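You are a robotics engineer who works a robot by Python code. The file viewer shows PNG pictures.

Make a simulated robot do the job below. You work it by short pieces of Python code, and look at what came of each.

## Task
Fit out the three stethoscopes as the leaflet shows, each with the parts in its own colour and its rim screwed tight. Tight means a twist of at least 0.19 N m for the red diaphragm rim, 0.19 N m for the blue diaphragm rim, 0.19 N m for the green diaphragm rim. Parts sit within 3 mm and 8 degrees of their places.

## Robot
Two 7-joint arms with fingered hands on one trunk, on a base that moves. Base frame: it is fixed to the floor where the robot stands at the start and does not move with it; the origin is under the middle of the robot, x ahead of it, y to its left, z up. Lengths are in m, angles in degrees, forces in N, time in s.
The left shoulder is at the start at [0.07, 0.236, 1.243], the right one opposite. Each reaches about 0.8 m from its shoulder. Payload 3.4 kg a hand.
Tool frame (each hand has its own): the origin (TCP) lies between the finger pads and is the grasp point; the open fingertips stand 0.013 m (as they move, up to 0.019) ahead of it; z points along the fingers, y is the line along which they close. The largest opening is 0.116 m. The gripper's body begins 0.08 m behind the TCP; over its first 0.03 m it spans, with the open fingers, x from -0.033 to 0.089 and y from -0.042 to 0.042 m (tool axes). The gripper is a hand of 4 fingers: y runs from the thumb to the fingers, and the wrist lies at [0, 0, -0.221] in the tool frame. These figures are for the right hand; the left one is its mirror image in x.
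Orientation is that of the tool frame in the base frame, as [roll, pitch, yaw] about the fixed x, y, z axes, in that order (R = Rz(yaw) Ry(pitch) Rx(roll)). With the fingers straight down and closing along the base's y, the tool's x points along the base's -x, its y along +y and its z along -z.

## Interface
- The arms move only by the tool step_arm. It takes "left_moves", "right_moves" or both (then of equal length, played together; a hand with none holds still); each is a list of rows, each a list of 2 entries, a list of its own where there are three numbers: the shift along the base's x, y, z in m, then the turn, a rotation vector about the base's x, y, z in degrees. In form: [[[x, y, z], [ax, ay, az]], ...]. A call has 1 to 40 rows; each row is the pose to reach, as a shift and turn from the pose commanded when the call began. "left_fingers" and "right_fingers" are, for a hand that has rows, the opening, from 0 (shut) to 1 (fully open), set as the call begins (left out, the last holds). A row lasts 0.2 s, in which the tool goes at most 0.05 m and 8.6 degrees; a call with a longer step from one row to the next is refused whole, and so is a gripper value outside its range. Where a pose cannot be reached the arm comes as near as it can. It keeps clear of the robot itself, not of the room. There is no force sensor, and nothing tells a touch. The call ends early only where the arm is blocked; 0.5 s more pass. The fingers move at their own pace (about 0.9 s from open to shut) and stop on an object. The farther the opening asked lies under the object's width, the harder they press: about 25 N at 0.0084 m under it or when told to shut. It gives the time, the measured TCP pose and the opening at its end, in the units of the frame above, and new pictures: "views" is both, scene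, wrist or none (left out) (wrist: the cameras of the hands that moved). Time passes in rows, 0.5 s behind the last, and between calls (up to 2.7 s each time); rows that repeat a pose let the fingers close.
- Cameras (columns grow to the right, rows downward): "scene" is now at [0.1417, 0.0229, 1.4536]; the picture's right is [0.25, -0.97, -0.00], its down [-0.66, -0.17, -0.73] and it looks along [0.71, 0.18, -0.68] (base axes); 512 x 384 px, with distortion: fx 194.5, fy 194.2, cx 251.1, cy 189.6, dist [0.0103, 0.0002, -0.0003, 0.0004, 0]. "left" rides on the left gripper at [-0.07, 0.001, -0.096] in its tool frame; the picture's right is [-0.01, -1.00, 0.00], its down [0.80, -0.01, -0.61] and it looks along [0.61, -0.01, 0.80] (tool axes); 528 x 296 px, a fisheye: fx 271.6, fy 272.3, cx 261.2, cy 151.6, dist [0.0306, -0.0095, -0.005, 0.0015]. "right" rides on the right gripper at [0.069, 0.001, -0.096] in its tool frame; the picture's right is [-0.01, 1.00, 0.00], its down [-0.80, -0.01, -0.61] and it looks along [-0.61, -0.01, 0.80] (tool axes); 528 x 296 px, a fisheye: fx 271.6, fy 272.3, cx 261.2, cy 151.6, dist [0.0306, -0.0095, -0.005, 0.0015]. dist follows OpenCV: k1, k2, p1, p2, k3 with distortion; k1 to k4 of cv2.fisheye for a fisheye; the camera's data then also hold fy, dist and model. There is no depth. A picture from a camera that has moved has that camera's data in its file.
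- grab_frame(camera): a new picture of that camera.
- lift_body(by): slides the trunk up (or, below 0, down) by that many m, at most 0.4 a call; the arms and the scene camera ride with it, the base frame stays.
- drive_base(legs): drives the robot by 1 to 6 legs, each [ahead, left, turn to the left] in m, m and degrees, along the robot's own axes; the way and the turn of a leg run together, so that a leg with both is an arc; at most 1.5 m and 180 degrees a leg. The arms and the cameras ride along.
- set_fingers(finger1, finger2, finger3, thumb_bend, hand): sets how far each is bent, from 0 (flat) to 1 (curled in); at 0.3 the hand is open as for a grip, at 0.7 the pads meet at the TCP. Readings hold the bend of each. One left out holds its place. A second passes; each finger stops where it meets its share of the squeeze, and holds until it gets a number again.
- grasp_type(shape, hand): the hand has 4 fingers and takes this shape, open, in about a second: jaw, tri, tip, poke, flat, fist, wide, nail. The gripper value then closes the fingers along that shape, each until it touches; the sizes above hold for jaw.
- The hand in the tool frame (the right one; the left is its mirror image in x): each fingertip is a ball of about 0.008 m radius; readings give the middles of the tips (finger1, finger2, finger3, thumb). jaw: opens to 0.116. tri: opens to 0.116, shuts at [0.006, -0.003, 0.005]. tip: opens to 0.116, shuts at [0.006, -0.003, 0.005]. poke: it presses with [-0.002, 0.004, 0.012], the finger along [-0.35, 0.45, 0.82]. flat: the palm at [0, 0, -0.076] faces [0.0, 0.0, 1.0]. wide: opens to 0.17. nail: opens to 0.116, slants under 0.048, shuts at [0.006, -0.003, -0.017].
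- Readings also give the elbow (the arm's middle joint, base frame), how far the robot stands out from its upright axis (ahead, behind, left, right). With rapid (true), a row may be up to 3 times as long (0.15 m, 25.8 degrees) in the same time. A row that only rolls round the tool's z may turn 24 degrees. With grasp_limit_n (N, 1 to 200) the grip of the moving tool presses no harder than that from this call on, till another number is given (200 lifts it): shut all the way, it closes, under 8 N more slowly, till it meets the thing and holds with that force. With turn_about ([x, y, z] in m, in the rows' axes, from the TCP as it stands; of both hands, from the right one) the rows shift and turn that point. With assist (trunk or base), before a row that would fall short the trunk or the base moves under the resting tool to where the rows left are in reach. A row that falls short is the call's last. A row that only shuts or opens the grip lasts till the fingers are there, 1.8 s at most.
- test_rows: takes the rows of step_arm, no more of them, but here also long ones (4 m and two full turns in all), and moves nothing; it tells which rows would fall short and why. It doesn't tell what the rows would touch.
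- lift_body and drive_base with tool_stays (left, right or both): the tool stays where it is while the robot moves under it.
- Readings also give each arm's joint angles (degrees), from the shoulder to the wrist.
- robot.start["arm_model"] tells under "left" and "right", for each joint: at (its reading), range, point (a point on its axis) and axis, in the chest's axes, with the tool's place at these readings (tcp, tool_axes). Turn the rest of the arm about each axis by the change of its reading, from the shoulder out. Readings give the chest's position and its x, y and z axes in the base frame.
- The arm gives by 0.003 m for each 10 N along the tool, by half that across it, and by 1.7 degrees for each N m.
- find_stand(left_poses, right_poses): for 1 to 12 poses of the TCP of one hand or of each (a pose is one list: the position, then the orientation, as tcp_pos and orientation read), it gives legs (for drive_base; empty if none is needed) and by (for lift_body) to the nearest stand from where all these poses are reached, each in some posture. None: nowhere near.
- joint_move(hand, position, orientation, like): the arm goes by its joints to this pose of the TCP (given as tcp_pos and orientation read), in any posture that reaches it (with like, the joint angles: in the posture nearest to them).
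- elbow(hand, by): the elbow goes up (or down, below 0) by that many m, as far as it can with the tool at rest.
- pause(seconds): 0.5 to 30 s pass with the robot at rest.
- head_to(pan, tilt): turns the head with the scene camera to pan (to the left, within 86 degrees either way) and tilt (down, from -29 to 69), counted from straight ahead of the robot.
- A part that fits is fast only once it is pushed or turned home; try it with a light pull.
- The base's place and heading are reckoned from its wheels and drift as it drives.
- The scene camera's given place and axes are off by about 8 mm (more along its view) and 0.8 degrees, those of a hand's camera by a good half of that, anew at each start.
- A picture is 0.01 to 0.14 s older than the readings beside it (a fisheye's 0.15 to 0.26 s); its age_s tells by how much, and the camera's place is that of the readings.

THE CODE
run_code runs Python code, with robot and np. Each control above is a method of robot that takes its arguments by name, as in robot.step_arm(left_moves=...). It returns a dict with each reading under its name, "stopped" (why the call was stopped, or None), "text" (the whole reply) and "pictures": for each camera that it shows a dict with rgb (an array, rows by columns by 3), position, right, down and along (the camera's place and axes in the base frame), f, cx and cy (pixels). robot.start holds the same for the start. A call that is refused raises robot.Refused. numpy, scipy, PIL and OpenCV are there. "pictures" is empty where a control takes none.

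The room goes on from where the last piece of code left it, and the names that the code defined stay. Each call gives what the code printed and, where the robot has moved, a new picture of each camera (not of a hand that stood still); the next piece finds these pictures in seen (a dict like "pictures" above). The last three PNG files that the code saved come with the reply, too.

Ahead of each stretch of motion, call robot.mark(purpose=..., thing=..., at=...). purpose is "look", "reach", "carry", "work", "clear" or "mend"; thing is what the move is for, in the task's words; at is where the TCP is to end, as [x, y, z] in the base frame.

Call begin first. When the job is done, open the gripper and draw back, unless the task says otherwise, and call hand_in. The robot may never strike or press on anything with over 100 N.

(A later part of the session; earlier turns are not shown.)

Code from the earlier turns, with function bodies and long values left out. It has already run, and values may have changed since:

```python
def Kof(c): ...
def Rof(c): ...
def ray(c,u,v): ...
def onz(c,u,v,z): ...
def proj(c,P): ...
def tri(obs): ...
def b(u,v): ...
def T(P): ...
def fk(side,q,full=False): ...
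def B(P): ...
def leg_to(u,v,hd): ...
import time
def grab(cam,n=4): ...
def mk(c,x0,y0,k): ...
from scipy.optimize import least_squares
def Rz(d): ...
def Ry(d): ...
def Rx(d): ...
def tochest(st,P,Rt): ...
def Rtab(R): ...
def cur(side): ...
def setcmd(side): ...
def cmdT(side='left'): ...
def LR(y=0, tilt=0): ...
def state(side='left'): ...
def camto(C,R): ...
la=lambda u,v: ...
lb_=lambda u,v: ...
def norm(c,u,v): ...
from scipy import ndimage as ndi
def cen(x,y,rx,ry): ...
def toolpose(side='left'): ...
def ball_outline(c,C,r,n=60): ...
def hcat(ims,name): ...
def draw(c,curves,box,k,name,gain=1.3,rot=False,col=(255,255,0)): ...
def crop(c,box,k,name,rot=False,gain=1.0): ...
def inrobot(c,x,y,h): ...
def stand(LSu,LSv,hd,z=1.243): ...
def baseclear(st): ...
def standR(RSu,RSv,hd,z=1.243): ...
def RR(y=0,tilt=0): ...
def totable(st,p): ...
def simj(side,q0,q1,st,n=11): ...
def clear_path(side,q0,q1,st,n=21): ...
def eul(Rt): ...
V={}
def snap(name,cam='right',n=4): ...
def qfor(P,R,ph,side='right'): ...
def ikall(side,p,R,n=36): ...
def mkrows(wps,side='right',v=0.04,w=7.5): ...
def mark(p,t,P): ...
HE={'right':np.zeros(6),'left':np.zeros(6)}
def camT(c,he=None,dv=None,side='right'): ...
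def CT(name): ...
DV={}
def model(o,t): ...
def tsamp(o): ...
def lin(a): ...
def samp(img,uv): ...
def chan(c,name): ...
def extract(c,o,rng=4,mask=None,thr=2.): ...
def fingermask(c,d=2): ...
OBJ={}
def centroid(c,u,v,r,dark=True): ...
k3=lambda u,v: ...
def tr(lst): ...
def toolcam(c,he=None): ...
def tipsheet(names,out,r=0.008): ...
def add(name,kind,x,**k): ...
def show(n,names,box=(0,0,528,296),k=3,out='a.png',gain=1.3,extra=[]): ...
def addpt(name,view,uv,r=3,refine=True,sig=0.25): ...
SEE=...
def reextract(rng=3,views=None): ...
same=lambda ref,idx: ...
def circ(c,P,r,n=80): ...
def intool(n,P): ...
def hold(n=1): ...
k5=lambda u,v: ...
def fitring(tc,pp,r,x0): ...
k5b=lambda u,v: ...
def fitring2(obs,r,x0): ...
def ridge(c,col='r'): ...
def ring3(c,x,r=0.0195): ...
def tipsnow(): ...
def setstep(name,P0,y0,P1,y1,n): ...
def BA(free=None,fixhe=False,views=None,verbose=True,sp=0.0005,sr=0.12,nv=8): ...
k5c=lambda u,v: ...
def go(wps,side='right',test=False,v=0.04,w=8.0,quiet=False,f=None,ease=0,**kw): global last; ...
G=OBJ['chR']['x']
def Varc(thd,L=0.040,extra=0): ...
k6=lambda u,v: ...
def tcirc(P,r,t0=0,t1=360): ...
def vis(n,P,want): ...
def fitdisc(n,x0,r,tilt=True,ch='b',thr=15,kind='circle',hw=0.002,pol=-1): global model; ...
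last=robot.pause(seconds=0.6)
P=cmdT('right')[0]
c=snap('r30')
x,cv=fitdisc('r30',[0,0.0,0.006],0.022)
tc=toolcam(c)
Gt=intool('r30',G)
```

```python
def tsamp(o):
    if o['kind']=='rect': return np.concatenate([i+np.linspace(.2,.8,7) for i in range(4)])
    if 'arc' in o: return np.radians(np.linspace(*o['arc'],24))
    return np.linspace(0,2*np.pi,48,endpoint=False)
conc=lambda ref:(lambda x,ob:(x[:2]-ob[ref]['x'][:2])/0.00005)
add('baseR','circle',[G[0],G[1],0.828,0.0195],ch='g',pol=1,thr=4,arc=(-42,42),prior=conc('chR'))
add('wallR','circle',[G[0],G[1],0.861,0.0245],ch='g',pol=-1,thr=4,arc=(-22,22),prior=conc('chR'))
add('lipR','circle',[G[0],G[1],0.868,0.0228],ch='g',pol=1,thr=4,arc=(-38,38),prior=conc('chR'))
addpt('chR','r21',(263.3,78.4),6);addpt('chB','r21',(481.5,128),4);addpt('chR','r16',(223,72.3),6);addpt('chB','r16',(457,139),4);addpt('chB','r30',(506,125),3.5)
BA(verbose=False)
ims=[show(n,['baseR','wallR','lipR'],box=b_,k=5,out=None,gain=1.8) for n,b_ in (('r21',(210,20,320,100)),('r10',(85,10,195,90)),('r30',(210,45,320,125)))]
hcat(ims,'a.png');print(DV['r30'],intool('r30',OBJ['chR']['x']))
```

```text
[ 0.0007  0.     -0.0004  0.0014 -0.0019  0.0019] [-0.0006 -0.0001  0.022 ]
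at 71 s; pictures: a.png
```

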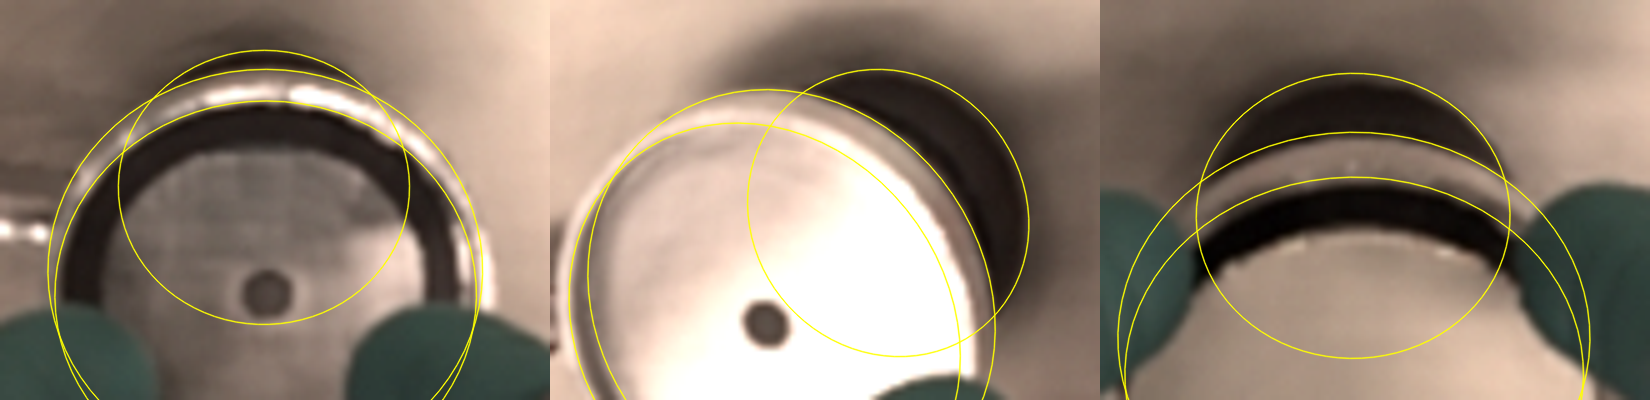

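```python
OBJ['baseR']['x'][3]=0.0187;OBJ['lipR']['x'][3]=0.0222
SEE['r21']=['wallR','lipR'];SEE['r30']=['baseR','wallR','lipR'];SEE['r10']=['baseR','wallR'];SEE['r9']=['wallR']
vs=['r21','r30','r10','r9']
for rng in (2.5,1.5): reextract(rng,vs);BA(verbose=False)
for n in ('chR','baseR','wallR','lipR'): print(n,OBJ[n]['x'])
ims=[show(n,['baseR','wallR','lipR'],box=b_,k=5,out=None,gain=1.8) for n,b_ in (('r21',(210,20,320,100)),('r10',(85,10,195,90)),('r30',(210,45,320,125)))]
hcat(ims,'a.png');print(DV['r30'],intool('r30',OBJ['chR']['x']),HE['right'])
x,cv=fitdisc('r30',[0,0.0,0.006],0.022,thr=3,tilt=False)
```

```text
chR [0.8151 0.3127 0.8654]
baseR [0.8151 0.3127 0.8313 0.0196]
wallR [0.8151 0.3128 0.8605 0.0239]
lipR [0.8151 0.3127 0.8684 0.0224]
[ 0.0011  0.0005 -0.0002  0.0011 -0.0023  0.0004] [-0.001   0.0005  0.0218] [-0.0005 -0.0004 -0.0003 -0.0027  0.0014  0.0082]
disc in tool [ 1.7 -0.4  3.4] tilt [ 0. -0.] n 16 rms 0.15
at 71 s; pictures: a.png
```

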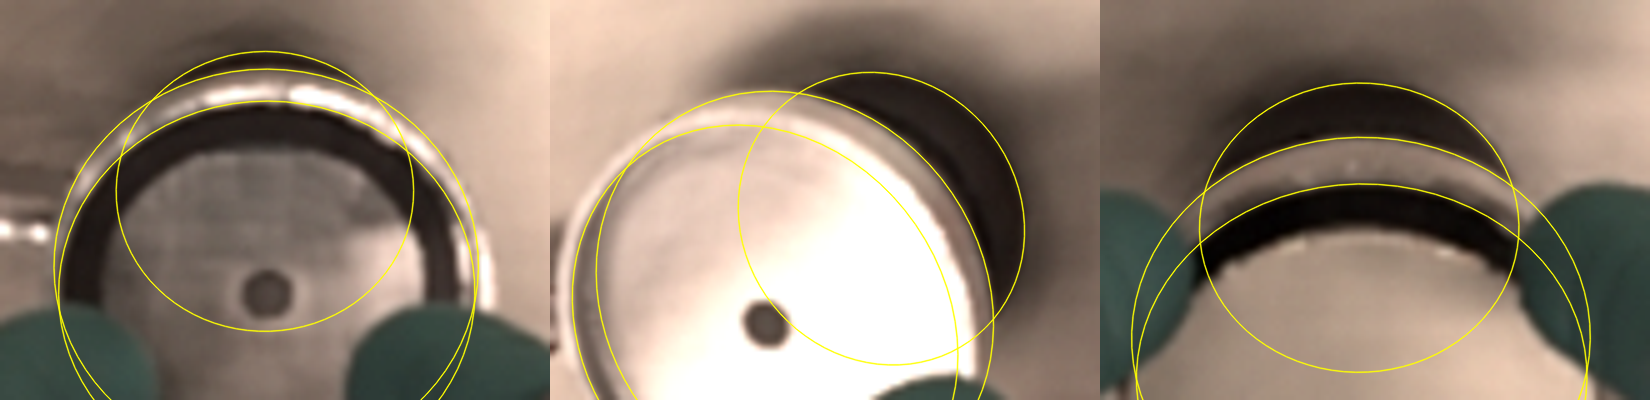

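```python
P=vis('r30',OBJ['chR']['x'],(-0.0001,0.0002,0.0143));print(P)
go([(P,RR(0),0.004)],ease=1)
c=snap('r31');SEE['r31']=['baseR','wallR','lipR'];DV['r31']=DV['r30'].copy();reextract(3,['r31']);BA(verbose=False);Gt=intool('r31',OBJ['chR']['x']);print(Gt)
i1=show('r31',['baseR','wallR','lipR'],box=(170,50,360,200),k=4,out=None,gain=1.8)
if np.hypot(Gt[0]+0.0001,Gt[1]-0.0002)<0.0009:
    mark("clear","diaphragm for the red stethoscope",P+[0,0,0.02])
    go(hold(1),f=0.036/0.116)
    c=snap('r32');hcat([i1,crop(c,(170,50,360,200),4,None,gain=1.8)],'a.png')
else: i1.save('a.png')
```

```text
[0.8139 0.3127 0.8795]
t 71.5 stopped None tcpT [0.8134 0.3111 0.8799] err mm [-0.5 -1.5  0.4] rot err [0.  0.  0.1] w 0.0297 q [59.1, 9.7, -49.2, 46.2, -135.0, 90.4, -31.7] elb [0.6393 0.0632 1.1209] chest [0.2319 0.1102 1.2448]
[-0.0002 -0.0008  0.0152]
at 72 s; pictures: scene, right, a.png
```

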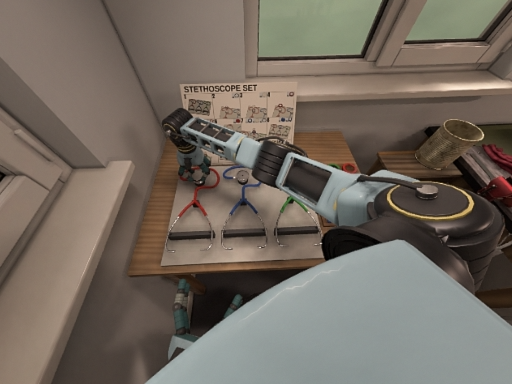

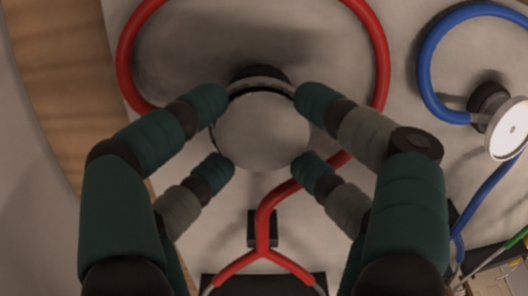

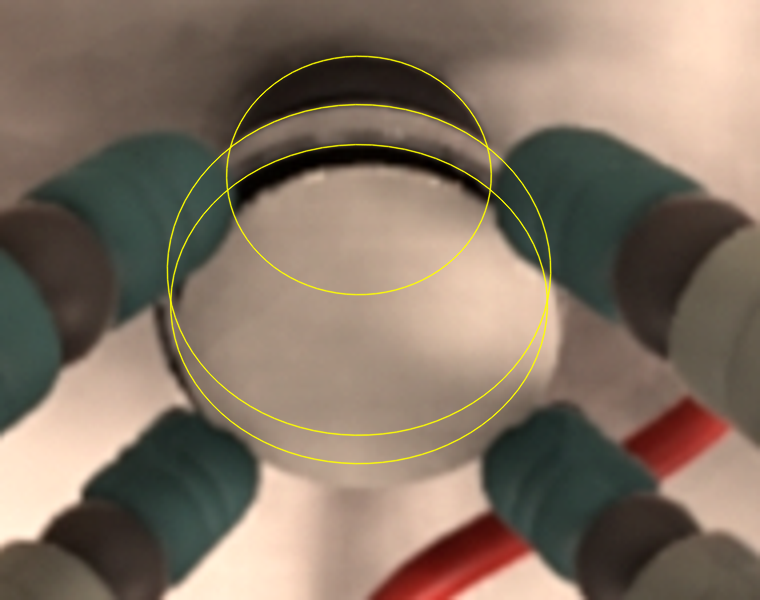

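```python
P=vis('r31',OBJ['chR']['x'],(-0.0001,0.0002,0.0144));print(P)
go([(P,RR(0),0.004)],ease=1)
c=snap('r32');SEE['r32']=['baseR','wallR','lipR'];DV['r32']=DV['r31'].copy();reextract(3,['r32']);BA(verbose=False);Gt=intool('r32',OBJ['chR']['x']);print(Gt)
i1=show('r32',['baseR','wallR','lipR'],box=(170,50,360,200),k=4,out=None,gain=1.8)
if np.hypot(Gt[0]+0.0001,Gt[1]-0.0002)<0.0009:
    mark("clear","diaphragm for the red stethoscope",P+[0,0,0.02])
    go(hold(1),f=0.036/0.116)
    c=snap('r33');hcat([i1,crop(c,(170,50,360,200),4,None,gain=1.8)],'a.png')
else: i1.save('a.png')
```

```text
[0.8138 0.3137 0.8787]
t 72.0 stopped None tcpT [0.8138 0.3131 0.8788] err mm [ 0.1 -0.6  0.1] rot err [-0.1  0.1  0. ] w 0.0297 q [59.3, 9.3, -49.3, 45.5, -135.0, 90.2, -31.8] elb [0.6354 0.0674 1.1212] chest [0.2318 0.11   1.2448]
[ 0.0005 -0.0003  0.0141]
t 73.2 stopped None tcpT [0.8136 0.3136 0.8786] err mm [-0.1 -0.1 -0.1] rot err [-0.1 -0.   0.1] w 0.0364 q [59.3, 9.3, -49.3, 45.5, -135.1, 90.2, -31.8] elb [0.6354 0.0674 1.1212] chest [0.2321 0.1101 1.2448]
at 73 s; pictures: scene, right, a.png
```

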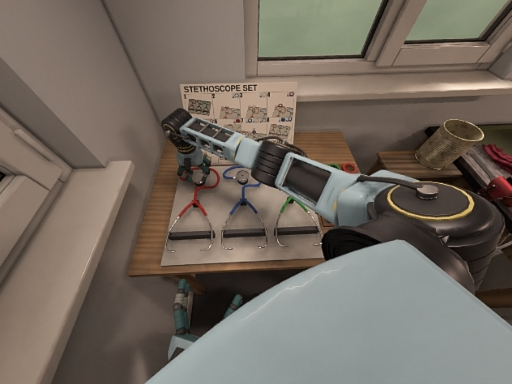

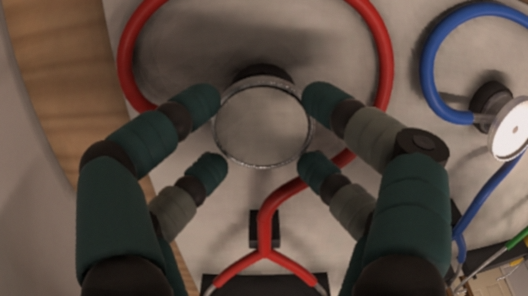

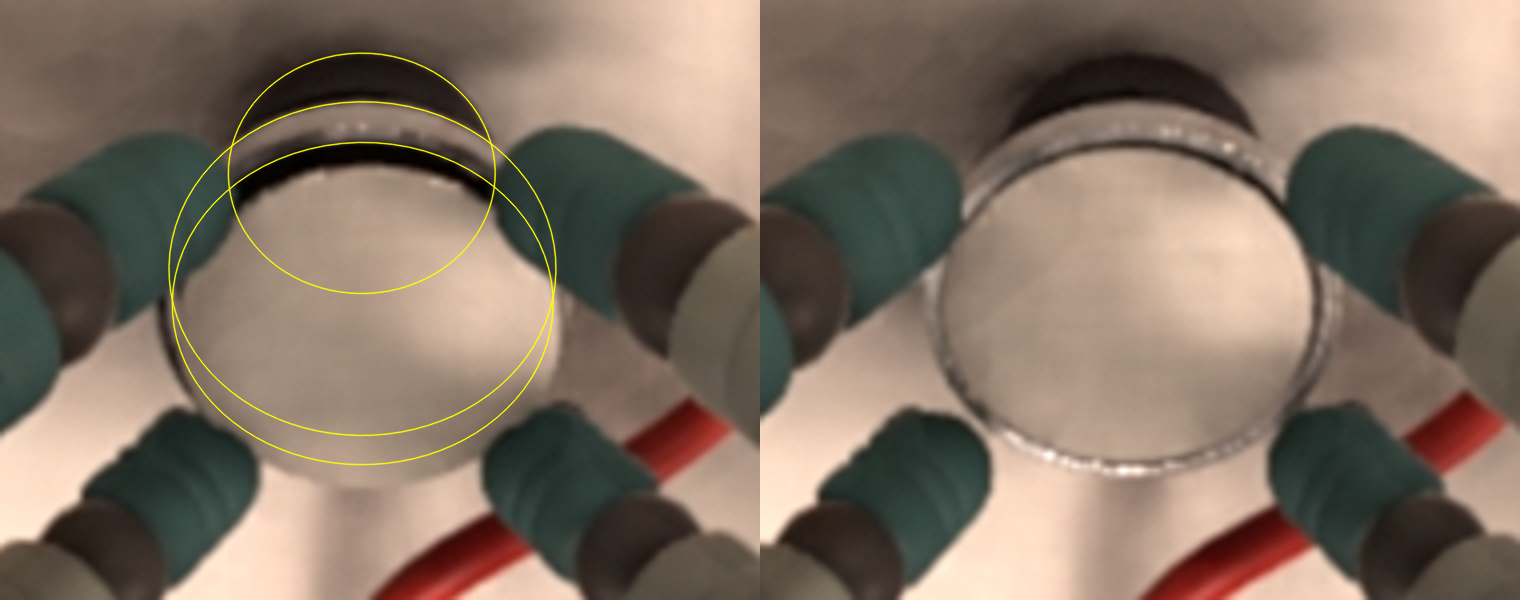

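```python
c=snap('r33',n=8);x,cv=fitdisc('r33',[0,0,0.012],0.022,thr=3,ch='g')
crop(c,(200,60,325,180),10,'a.png',gain=1.8)
L4=snap('l8','left',6)
hcat([crop(V['l7'],(135,20,190,55),14,None,gain=1.5),crop(L4,(135,20,190,55),14,None,gain=1.5)],'b.png')
add('rimB','circle',[0.8555,-0.1595,0.838,0.0185],ch='g');add('rimG','circle',[0.8555,-0.2257,0.838,0.0185]);add('rimR','circle',[0.8555,-0.292,0.838,0.0185])
def rimshow(n,box,k):
    c=CT(n);ex=[]
    for r_ in('rimB','rimG','rimR'): ex+=[circ(c,OBJ[r_]['x'],0.028),circ(c,OBJ[r_]['x']-[0,0,0.012,0],0.028)]
    return show(n,['rimB','rimG','rimR'],box=box,k=k,out=None,extra=ex)
hcat([rimshow('r22',(190,0,528,100),4),rimshow('r1',(60,0,160,100),4)],'c.png')
```

```text
disc in tool [-0.2  0.2 11. ] tilt [ 3.1 -2.5] n 37 rms 0.18
at 73 s; pictures: a.png, b.png, c.png
```

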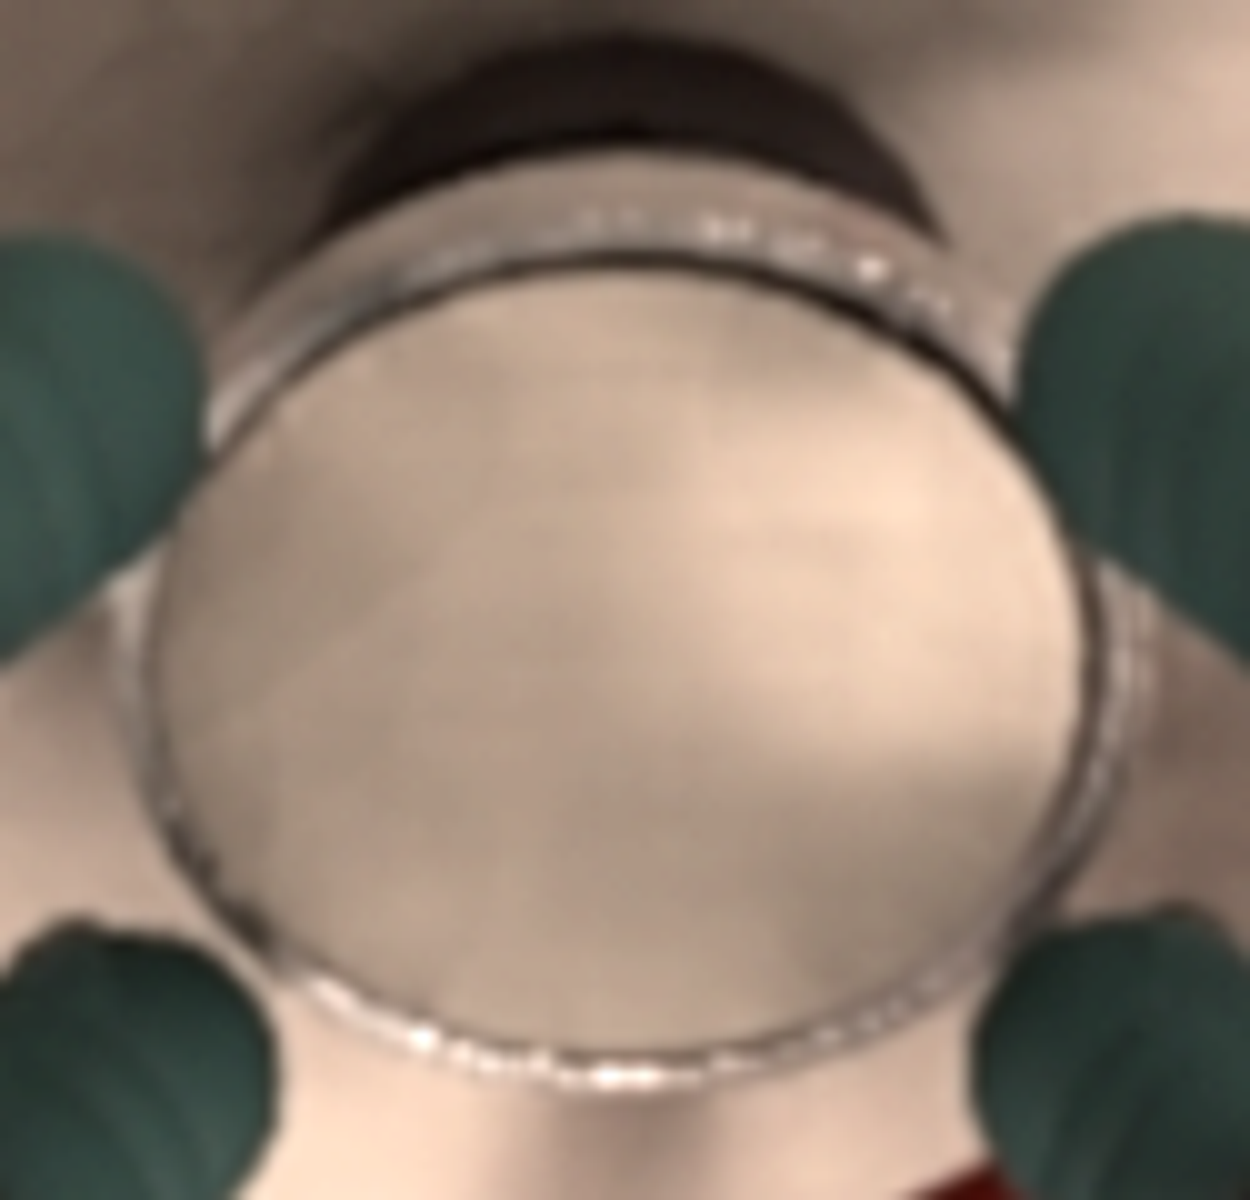

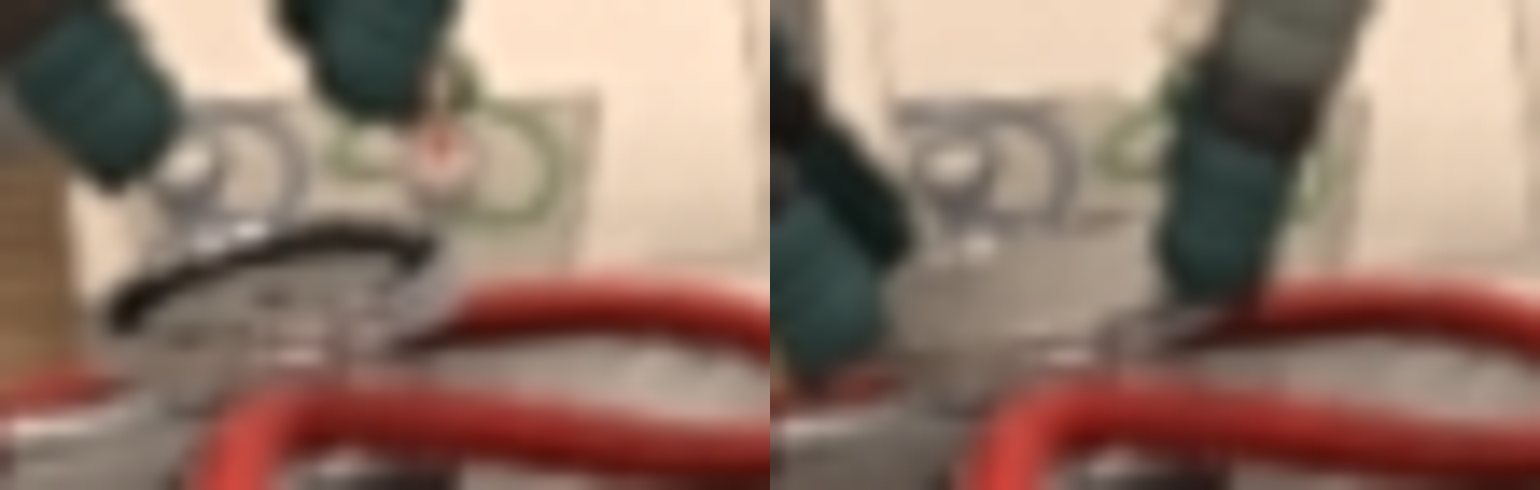

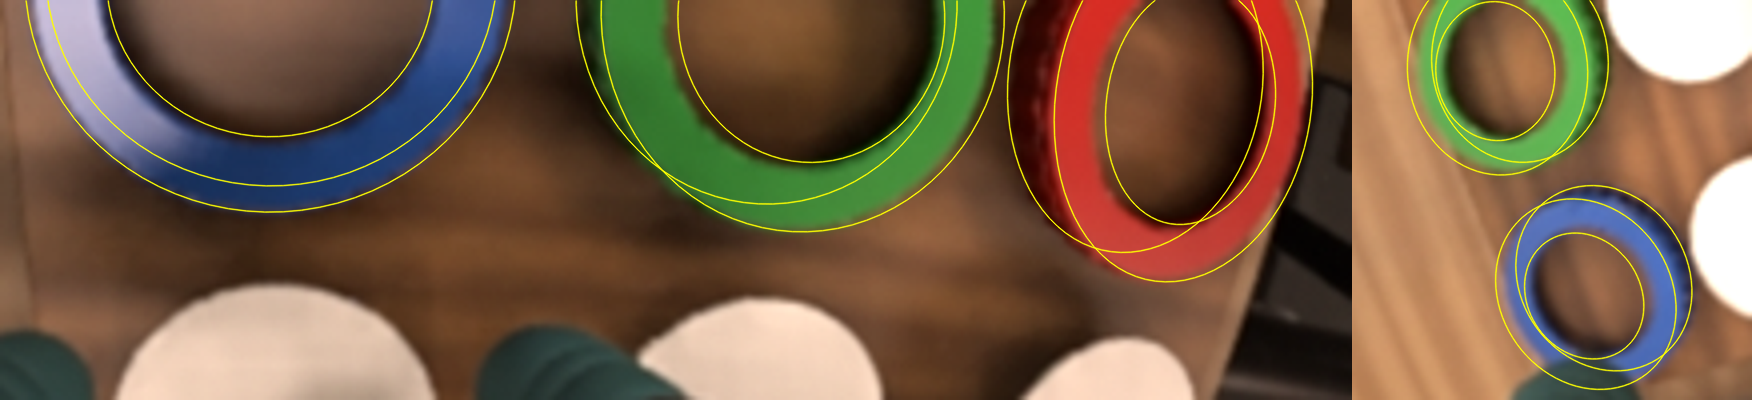

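```python
Rm=np.array([0.8552,-0.2915,0.836])
mark("reach","red diaphragm rim",(Rm[0],Rm[1],0.841))
P=cmdT('right')[0]
go([(P+[0,0,0.014],RR(0),0.014),((0.817,0.28,0.912),RR(0),0.04),((0.85,-0.255,0.90),RR(0),0.0485),((Rm[0],Rm[1],0.872),RR(0),0.025)],ease=2,f=0.050/0.116,grasp_limit_n=10)
c=snap('r34');crop(c,(130,10,420,220),5,'a.png',gain=1.4)
```

```text
t 78.0 stopped None tcpT [ 0.853  -0.2923  0.8722] err mm [-2.2 -0.8  0.2] rot err [0.  0.  0.1] w 0.0497 q [-5.1, 93.7, -32.4, 64.3, -68.0, 58.7, -89.5] elb [ 0.5908 -0.2655  1.2437] chest [0.2312 0.108  1.2435]
at 78 s; pictures: scene, right, a.png
```

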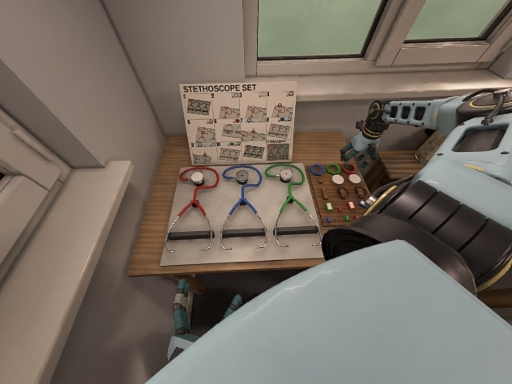

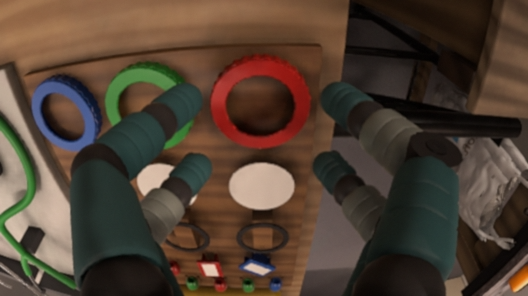

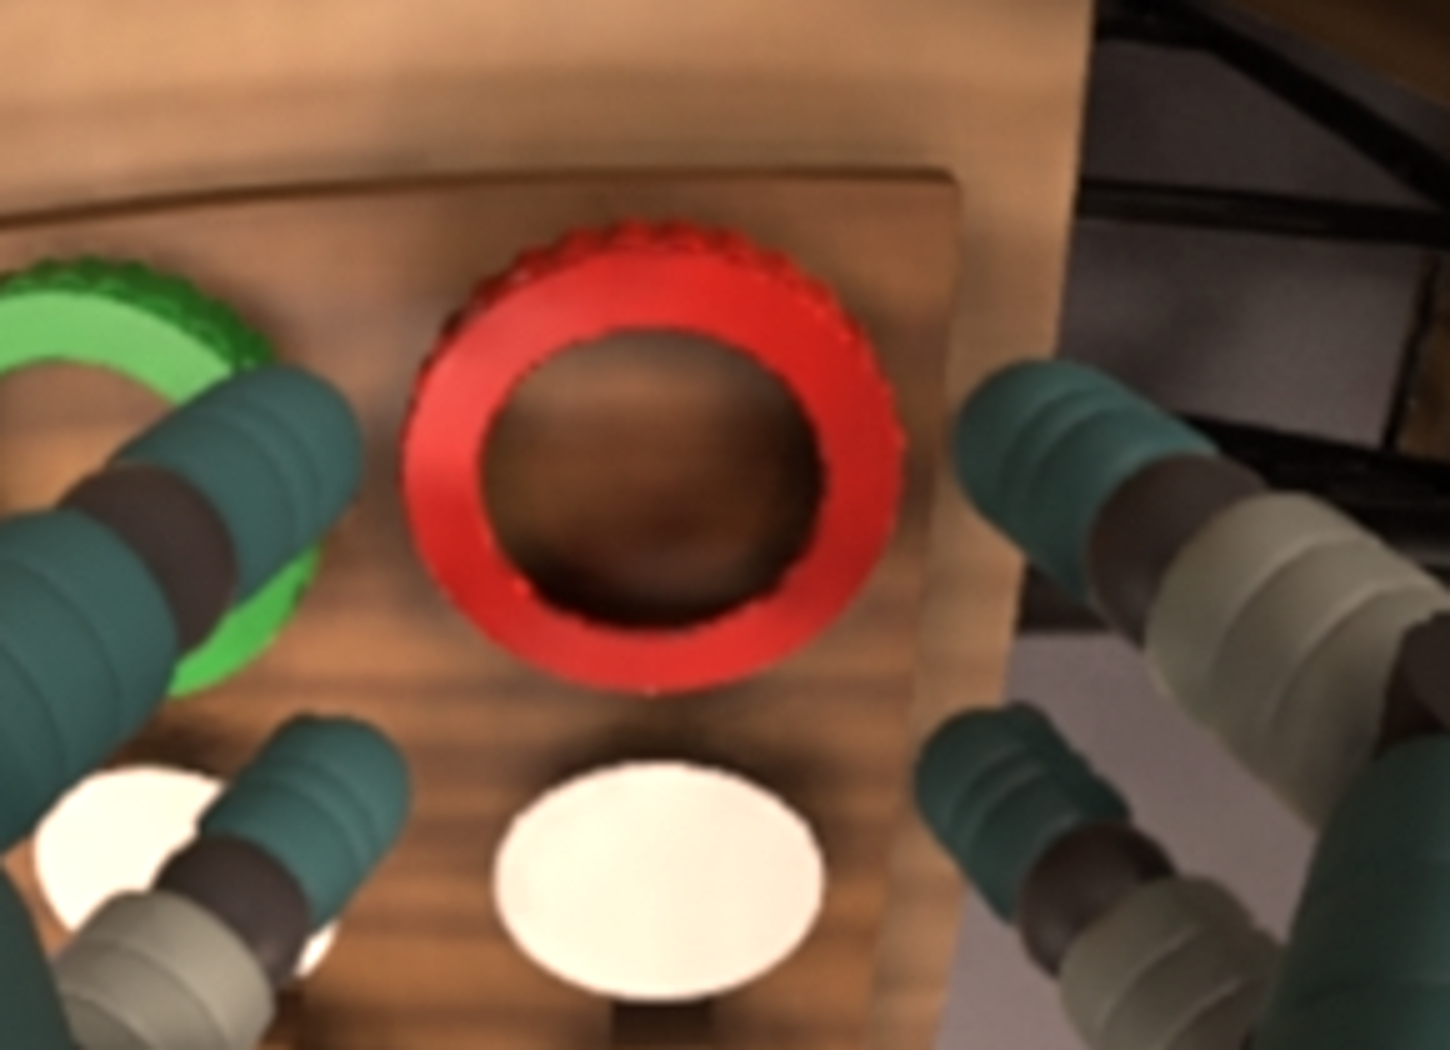

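```python
def chan(c,name):
    a=c['rgbf']
    if name=='g': return a.mean(2)
    if name=='b': return a[...,2]
    if name=='r': return a[...,0]
    if name=='R': return a[...,0]-1.5*a[...,1]
    if name=='G': return a[...,1]-a[...,0]
    if name=='B': return a[...,2]-a[...,0]
for n,ch,v_ in (('rimB','B',-0.1595),('rimG','G',-0.2257),('rimR','R',-0.292)):
    add(n,'circle',[0.855,v_,0.836,0.019],ch=ch,pol=1,thr=4)
    add(n+'o','circle',[0.855,v_,0.836,0.0274],ch=ch,pol=-1,thr=4,arc=(115,245),prior=(lambda ref:(lambda x,ob:(x[:3]-ob[ref]['x'][:3]-[0,0,0.0005])/np.array([5e-5,5e-5,5e-4])))(n))
for n in ('rimB','rimG'): OBJ[n]['prior']=same('rimR',[2,3])
add('rimRb','circle',[0.855,-0.292,0.826,0.0277],ch='R',pol=-1,thr=4,arc=(-50,50),prior=lambda x,ob:np.r_[(x[:2]-ob['rimR']['x'][:2])/5e-5,(x[3]-ob['rimRo']['x'][3]-0.0002)/1e-4])
SEE['r34']=['rimR','rimRo','rimRb','diaR','rimB'];SEE['r22']+=['rimB','rimG','rimR','rimBo'];SEE['r1']+=['rimB','rimG'];SEE['r23']+=['rimB','rimG','rimR']
vs=['r34','r22','r1','r23']
t0=time.time()
for rng in (4,2): reextract(rng,vs);BA(verbose=False)
print(time.time()-t0)
for n in ('rimB','rimG','rimR','rimRo','rimRb','diaR'): print(n,OBJ[n]['x'])
print(DV['r34'],intool('r34',OBJ['rimR']['x'][:3]))
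show('r34',['rimR','rimRo','rimRb','diaR','rimB'],box=(20,30,340,220),k=5,gain=1.4)
def tubemask(c,col):
    a=ndi.zoom(c['rgbf'],(3,3,1),order=1,grid_mode=True,mode='nearest')
    m={'R':a[...,0]>1.85*a[...,1],'B':a[...,2]>1.35*a[...,0]+3,'G':(a[...,1]>1.25*a[...,0])&(a[...,1]>1.3*a[...,2])}[col]
    m=ndi.binary_closing(m,iterations=2);return ndi.gaussian_filter(ndi.distance_transform_edt(m)/3,1.5)
def tubescore(views,D,P):
    sc=np.zeros(len(P))
    for n in views:
        c=CT(n);uv=proj(c,P);rpx=0.0045*c['f']/np.linalg.norm(P-c['position'],axis=1)
        d=ndi.map_coordinates(D[n],[uv[:,1]*3+1,uv[:,0]*3+1],order=1);sc+=np.minimum(d/rpx,1.1)
    return sc
tv=['r0','r9','r10','r11','r15','r16','r21','r30'];DM={n:tubemask(V[n],'R') for n in tv}
G=OBJ['chR']['x'].copy()
for u in (0.715,0.725,0.735,0.745,0.755):
    vv,zz=np.meshgrid(np.arange(0.295,0.325,0.0002),np.arange(0.85,0.88,0.0002));P=np.stack([u+0*vv.ravel(),vv.ravel(),zz.ravel()],1);sc=tubescore(tv,DM,P);print(P[sc.argmax()],round(sc.max(),1))
for an in (90,80,185,195,205,215,230):
    rr,zz=np.meshgrid(np.arange(0.035,0.075 if an>100 else 0.06,0.0003),np.arange(0.83,0.88,0.0003));P=np.stack([G[0]+rr.ravel()*np.cos(np.radians(an)),G[1]+rr.ravel()*np.sin(np.radians(an)),zz.ravel()],1);sc=tubescore(tv,DM,P);i=sc.argmax();print(an,round(rr.ravel()[i],4),round(zz.ravel()[i],4),round(sc.max(),1))
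```

```text
72.82040214538574
rimB [ 0.8541 -0.1593  0.8359  0.0186]
rimG [ 0.8543 -0.2251  0.8359  0.0188]
rimR [ 0.8545 -0.2912  0.836   0.0188]
rimRo [ 0.8545 -0.2911  0.8364  0.0272]
rimRb [ 0.8545 -0.2911  0.8268  0.0275]
diaR [ 0.7964 -0.2911  0.8397  0.022 ]
[-0.0001 -0.0005 -0.0004  0.0019 -0.001   0.003 ] [-0.0012 -0.0004  0.0358]
[0.715 0.313 0.867] 4.2
[0.725  0.3138 0.8656] 4.8
[0.735  0.3126 0.8682] 5.2
[0.745  0.3116 0.8712] 5.2
[0.755  0.311  0.8676] 5.3
90 0.0521 0.8525 6.1
80 0.0599 0.8615 4.2
185 0.0542 0.8657 5.3
195 0.0491 0.863 5.8
205 0.0494 0.8591 4.8
215 0.0515 0.8555 5.4
230 0.0584 0.8498 4.7
at 78 s; pictures: a.png
```

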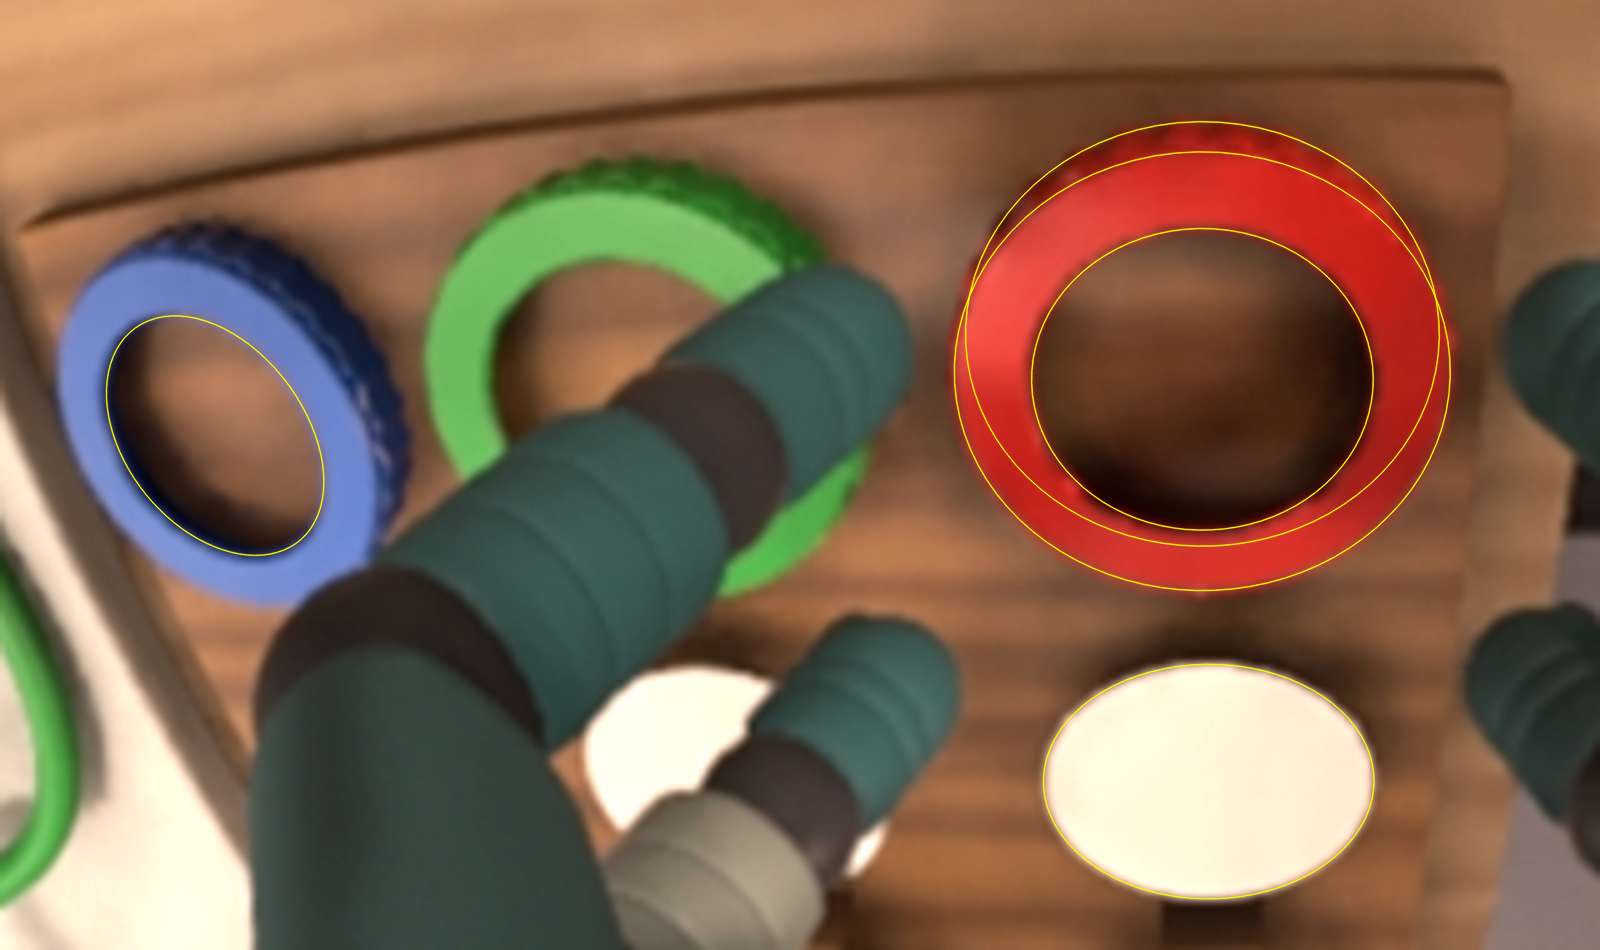

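```python
def locate(n,names,pts=(),rngs=(4,2),init=None,sp=0.0008,sr=0.15):
    # pose of one view against fixed objects
    DV[n]=np.zeros(6) if init is None else init.copy();c0=V[n];m=fingermask(c0)
    for rng in rngs:
        c=CT(n);E={k:extract(c,OBJ[k],rng,m) for k in names};E={k:e for k,e in E.items() if len(e)>4}
        def res(d):
            c=camT(c0,dv=d,side='left' if n[0]=='l' else 'right');r=[d[:3]/sp,d[3:]/np.radians(sr)]
            for k,e in E.items():
                q=((proj(c,model(OBJ[k],e[:,0]))-e[:,1:3])*e[:,3:5]).sum(1);r.append(np.sign(q)*np.sqrt(2*0.16*(np.sqrt(1+q*q/0.16)-1))/0.5)
            for k,uv in pts: r.append((proj(c,OBJ[k]['x'][:3])[0]-uv)/0.3)
            return np.concatenate(r)
        DV[n]=least_squares(res,DV[n],x_scale=1e-3).x
    print(n,'dv',np.round(DV[n][:3]*1e3,1),np.round(np.degrees(DV[n][3:]),2),{k:len(e) for k,e in E.items()})
P=vis('r34',OBJ['rimR']['x'][:3],(0,0,0.0036));print(P)
go([(P,RR(0),0.012)],ease=2)
c=snap('r35');locate('r35',['rimR','rimRo','rimRb','diaR']);Rt=intool('r35',OBJ['rimR']['x'][:3]);print(Rt,last['right_fingertips'])
show('r35',['rimR','rimRo','rimRb','diaR'],box=(130,50,400,230),k=5,gain=1.4)
```

```text
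[ 0.854  -0.2911  0.8398]
t 79.4 stopped None tcpT [ 0.8545 -0.2906  0.8415] err mm [0.4 0.5 1.7] rot err [ 0.2 -0.  -0.1] w 0.0496 q [-3.0, 86.2, -29.9, 60.0, -75.5, 59.8, -89.7] elb [ 0.5874 -0.2656  1.2073] chest [0.2321 0.108  1.2432]
r35 dv [ 0.7 -0.5 -0.4] [-0.05 -0.13 -0.02] {'rimR': 36, 'rimRo': 24, 'rimRb': 24, 'diaR': 48}
[0.0001 0.0004 0.0053] [[0.0189, 0.0326, 0.0041], [-0.0185, 0.0333, 0.0035], [-0.0189, -0.0329, 0.0037], [0.0194, -0.0338, 0.005]]
at 79 s; pictures: scene, right, a.png
```

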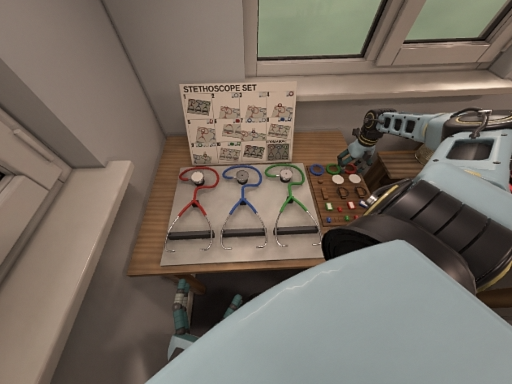

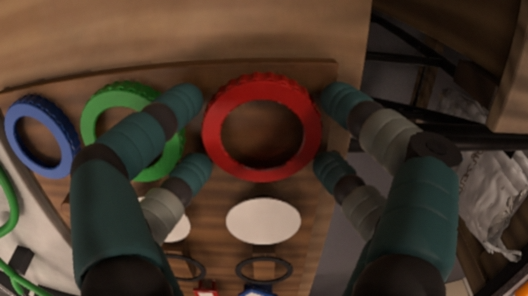

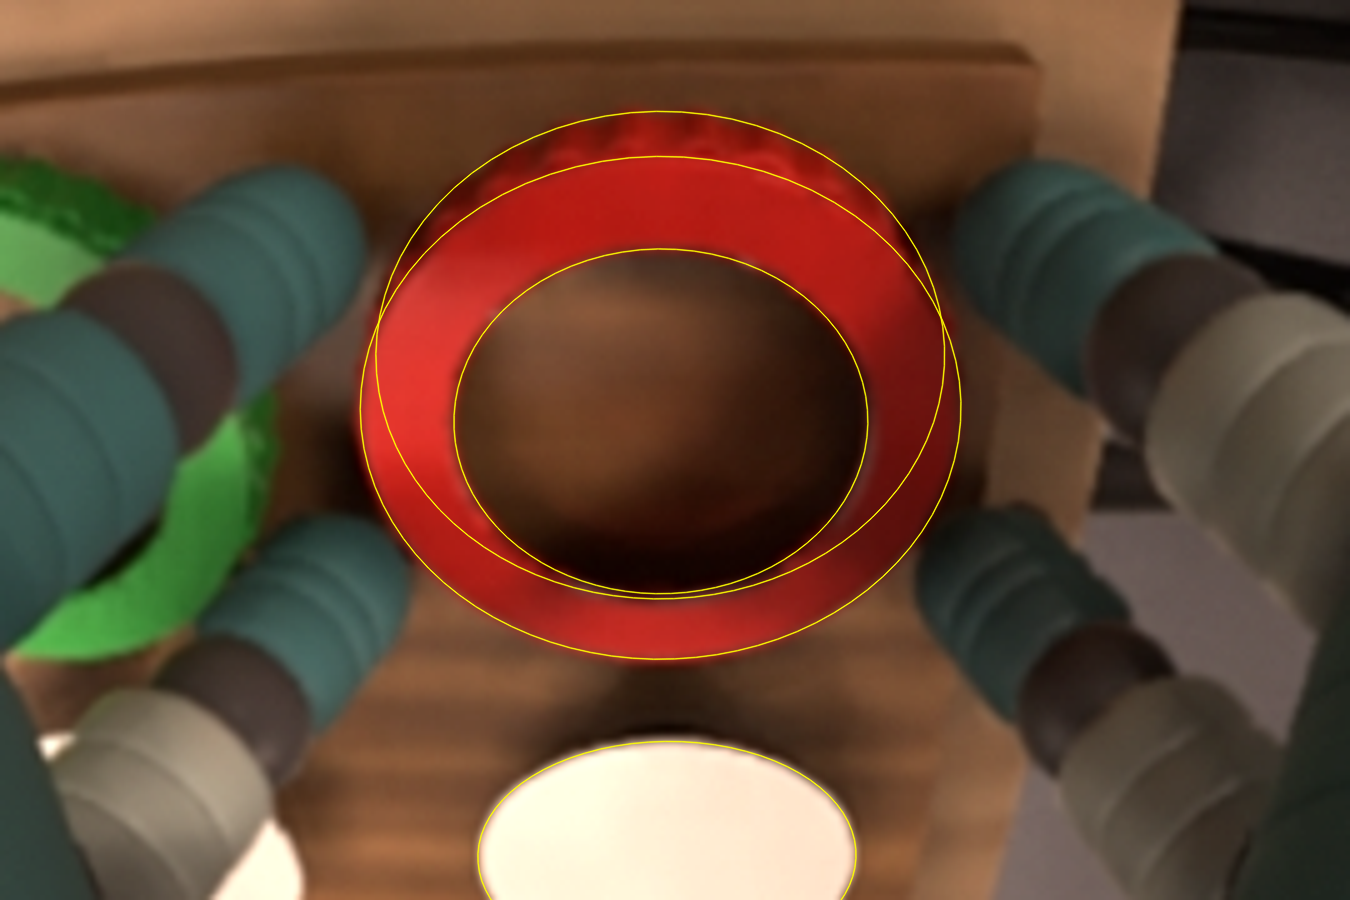

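```python
def rimfit(n,ch='R',z0=0.005):
    x,cv=fitdisc(n,[0,0,z0],0.0188,ch=ch,thr=4,pol=1);return x,cv
P=cmdT('right')[0]+[0,0,0.0008]
go([(P,RR(0))]*2,f=0.038/0.116,grasp_limit_n=4);print(last['right_fingertips'])
c=snap('r36');x,cv=rimfit('r36');i1=draw(c,[cv],(160,50,370,210),4,None,1.4)
mark("carry","red diaphragm rim",(G[0],G[1],0.876))
go([(P+[0,0,0.012],RR(0),0.004)]);print(last['right_fingertips'])
c=snap('r37');x,cv=rimfit('r37');hcat([i1,draw(c,[cv],(160,50,370,210),4,None,1.4)],'a.png')
```

```text
t 80.4 stopped None tcpT [ 0.8545 -0.2906  0.8414] err mm [0.4 0.5 0.8] rot err [0.1 0.1 0.1] w 0.0426 q [-3.0, 86.3, -29.9, 60.2, -75.7, 59.9, -89.5] elb [ 0.5874 -0.2656  1.2073] chest [0.2326 0.1078 1.2431]
[[0.0184, 0.0292, 0.0048], [-0.0193, 0.0295, 0.0041], [-0.0192, -0.0293, 0.0045], [0.0187, -0.0276, 0.0042]]
disc in tool [1.1 0.3 2.8] tilt [-3.  -0.5] n 45 rms 0.2
t 81.4 stopped None tcpT [ 0.8541 -0.2909  0.852 ] err mm [ 0.   0.2 -0.6] rot err [0.1 0.1 0.1] w 0.0424 q [-4.5, 89.3, -30.6, 62.1, -72.6, 59.1, -89.2] elb [ 0.5911 -0.2645  1.2225] chest [0.2323 0.107  1.243 ]
[[0.0184, 0.0292, 0.0048], [-0.0193, 0.0295, 0.0041], [-0.0192, -0.0293, 0.0045], [0.0187, -0.0276, 0.0042]]
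disc in tool [0.7 0.6 3.5] tilt [-3.6 -0.8] n 42 rms 0.2
at 81 s; pictures: scene, right, a.png
```

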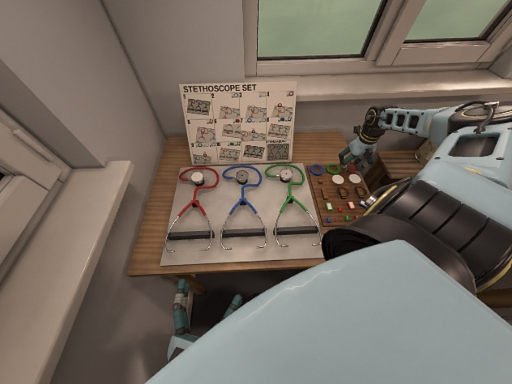

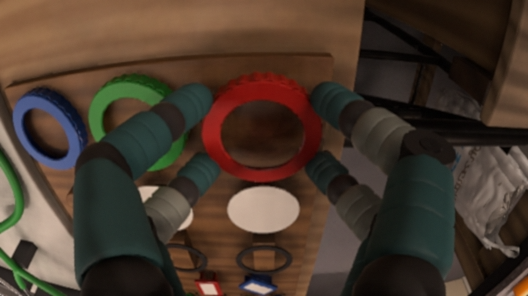

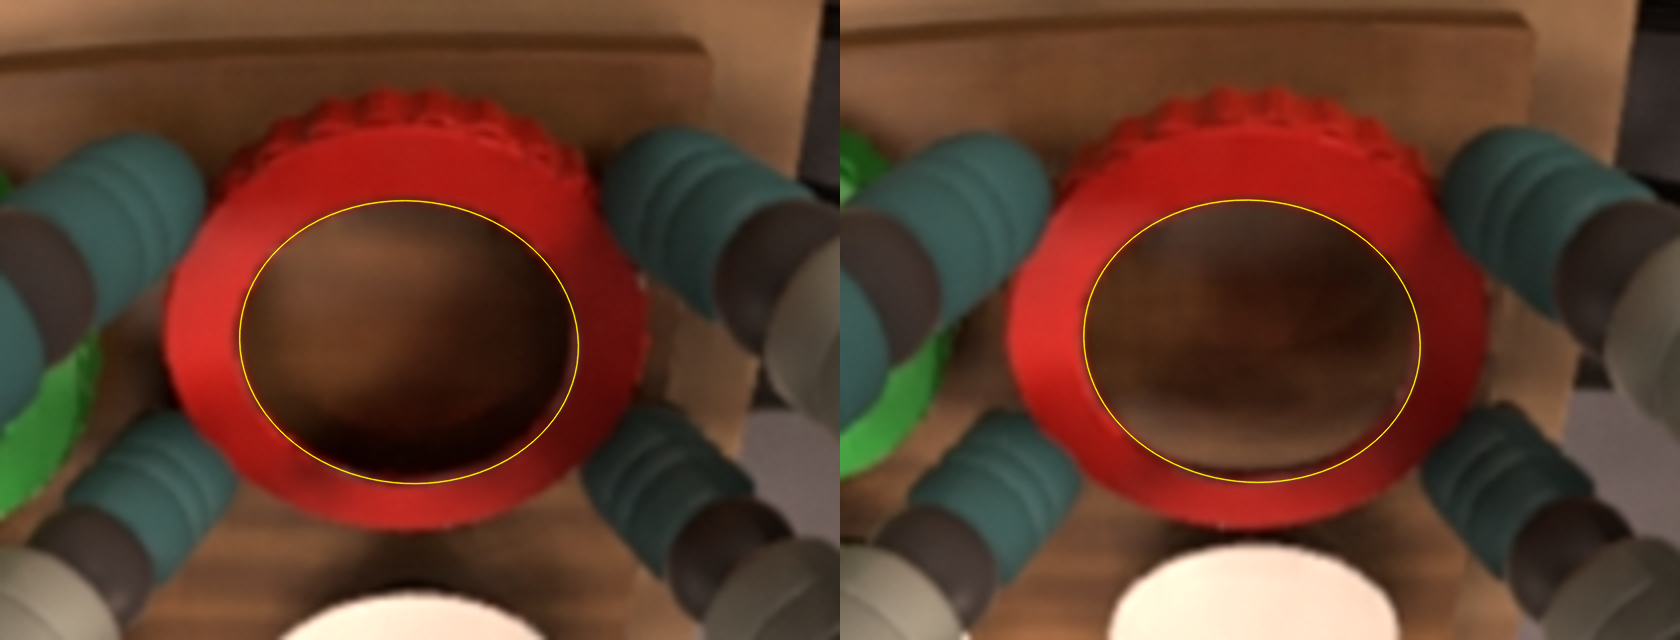

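```python
wp=[((0.853,-0.28,0.89),RR(8),0.04)]
for f_ in np.linspace(0,1,15)[1:]:
    wp.append((np.array((0.853,-0.28,0.89))*(1-f_)+np.array((G[0],G[1]-0.008,0.90))*f_+[0,0,0.015*np.sin(np.pi*f_)],RR(8+f_*115),0.049,8.55))
wp.append(((G[0],G[1],0.892),RR(128),0.02,8.5))
go(wp,test=True,ease=2)
go(wp,ease=2)
c=snap('r38');tc=toolcam(c);Gt=intool('r38',G);print(Gt)
show('r38',['baseR','wallR','lipR'],box=(130,30,400,230),k=5,gain=1.6)
```

```text
18 every row is in reach
t 86.0 stopped None tcpT [0.8154 0.313  0.8909] err mm [ 0.5  0.3 -1.1] rot err [-0.12  0.16 -0.2 ] w 0.0372 q [62.6, 11.9, -56.1, 47.3, -127.8, 90.1, -157.3] elb [0.6442 0.0597 1.1329] chest [0.2315 0.1098 1.2428]
[0.0001 0.0012 0.0267]
at 86 s; pictures: scene, right, a.png
```

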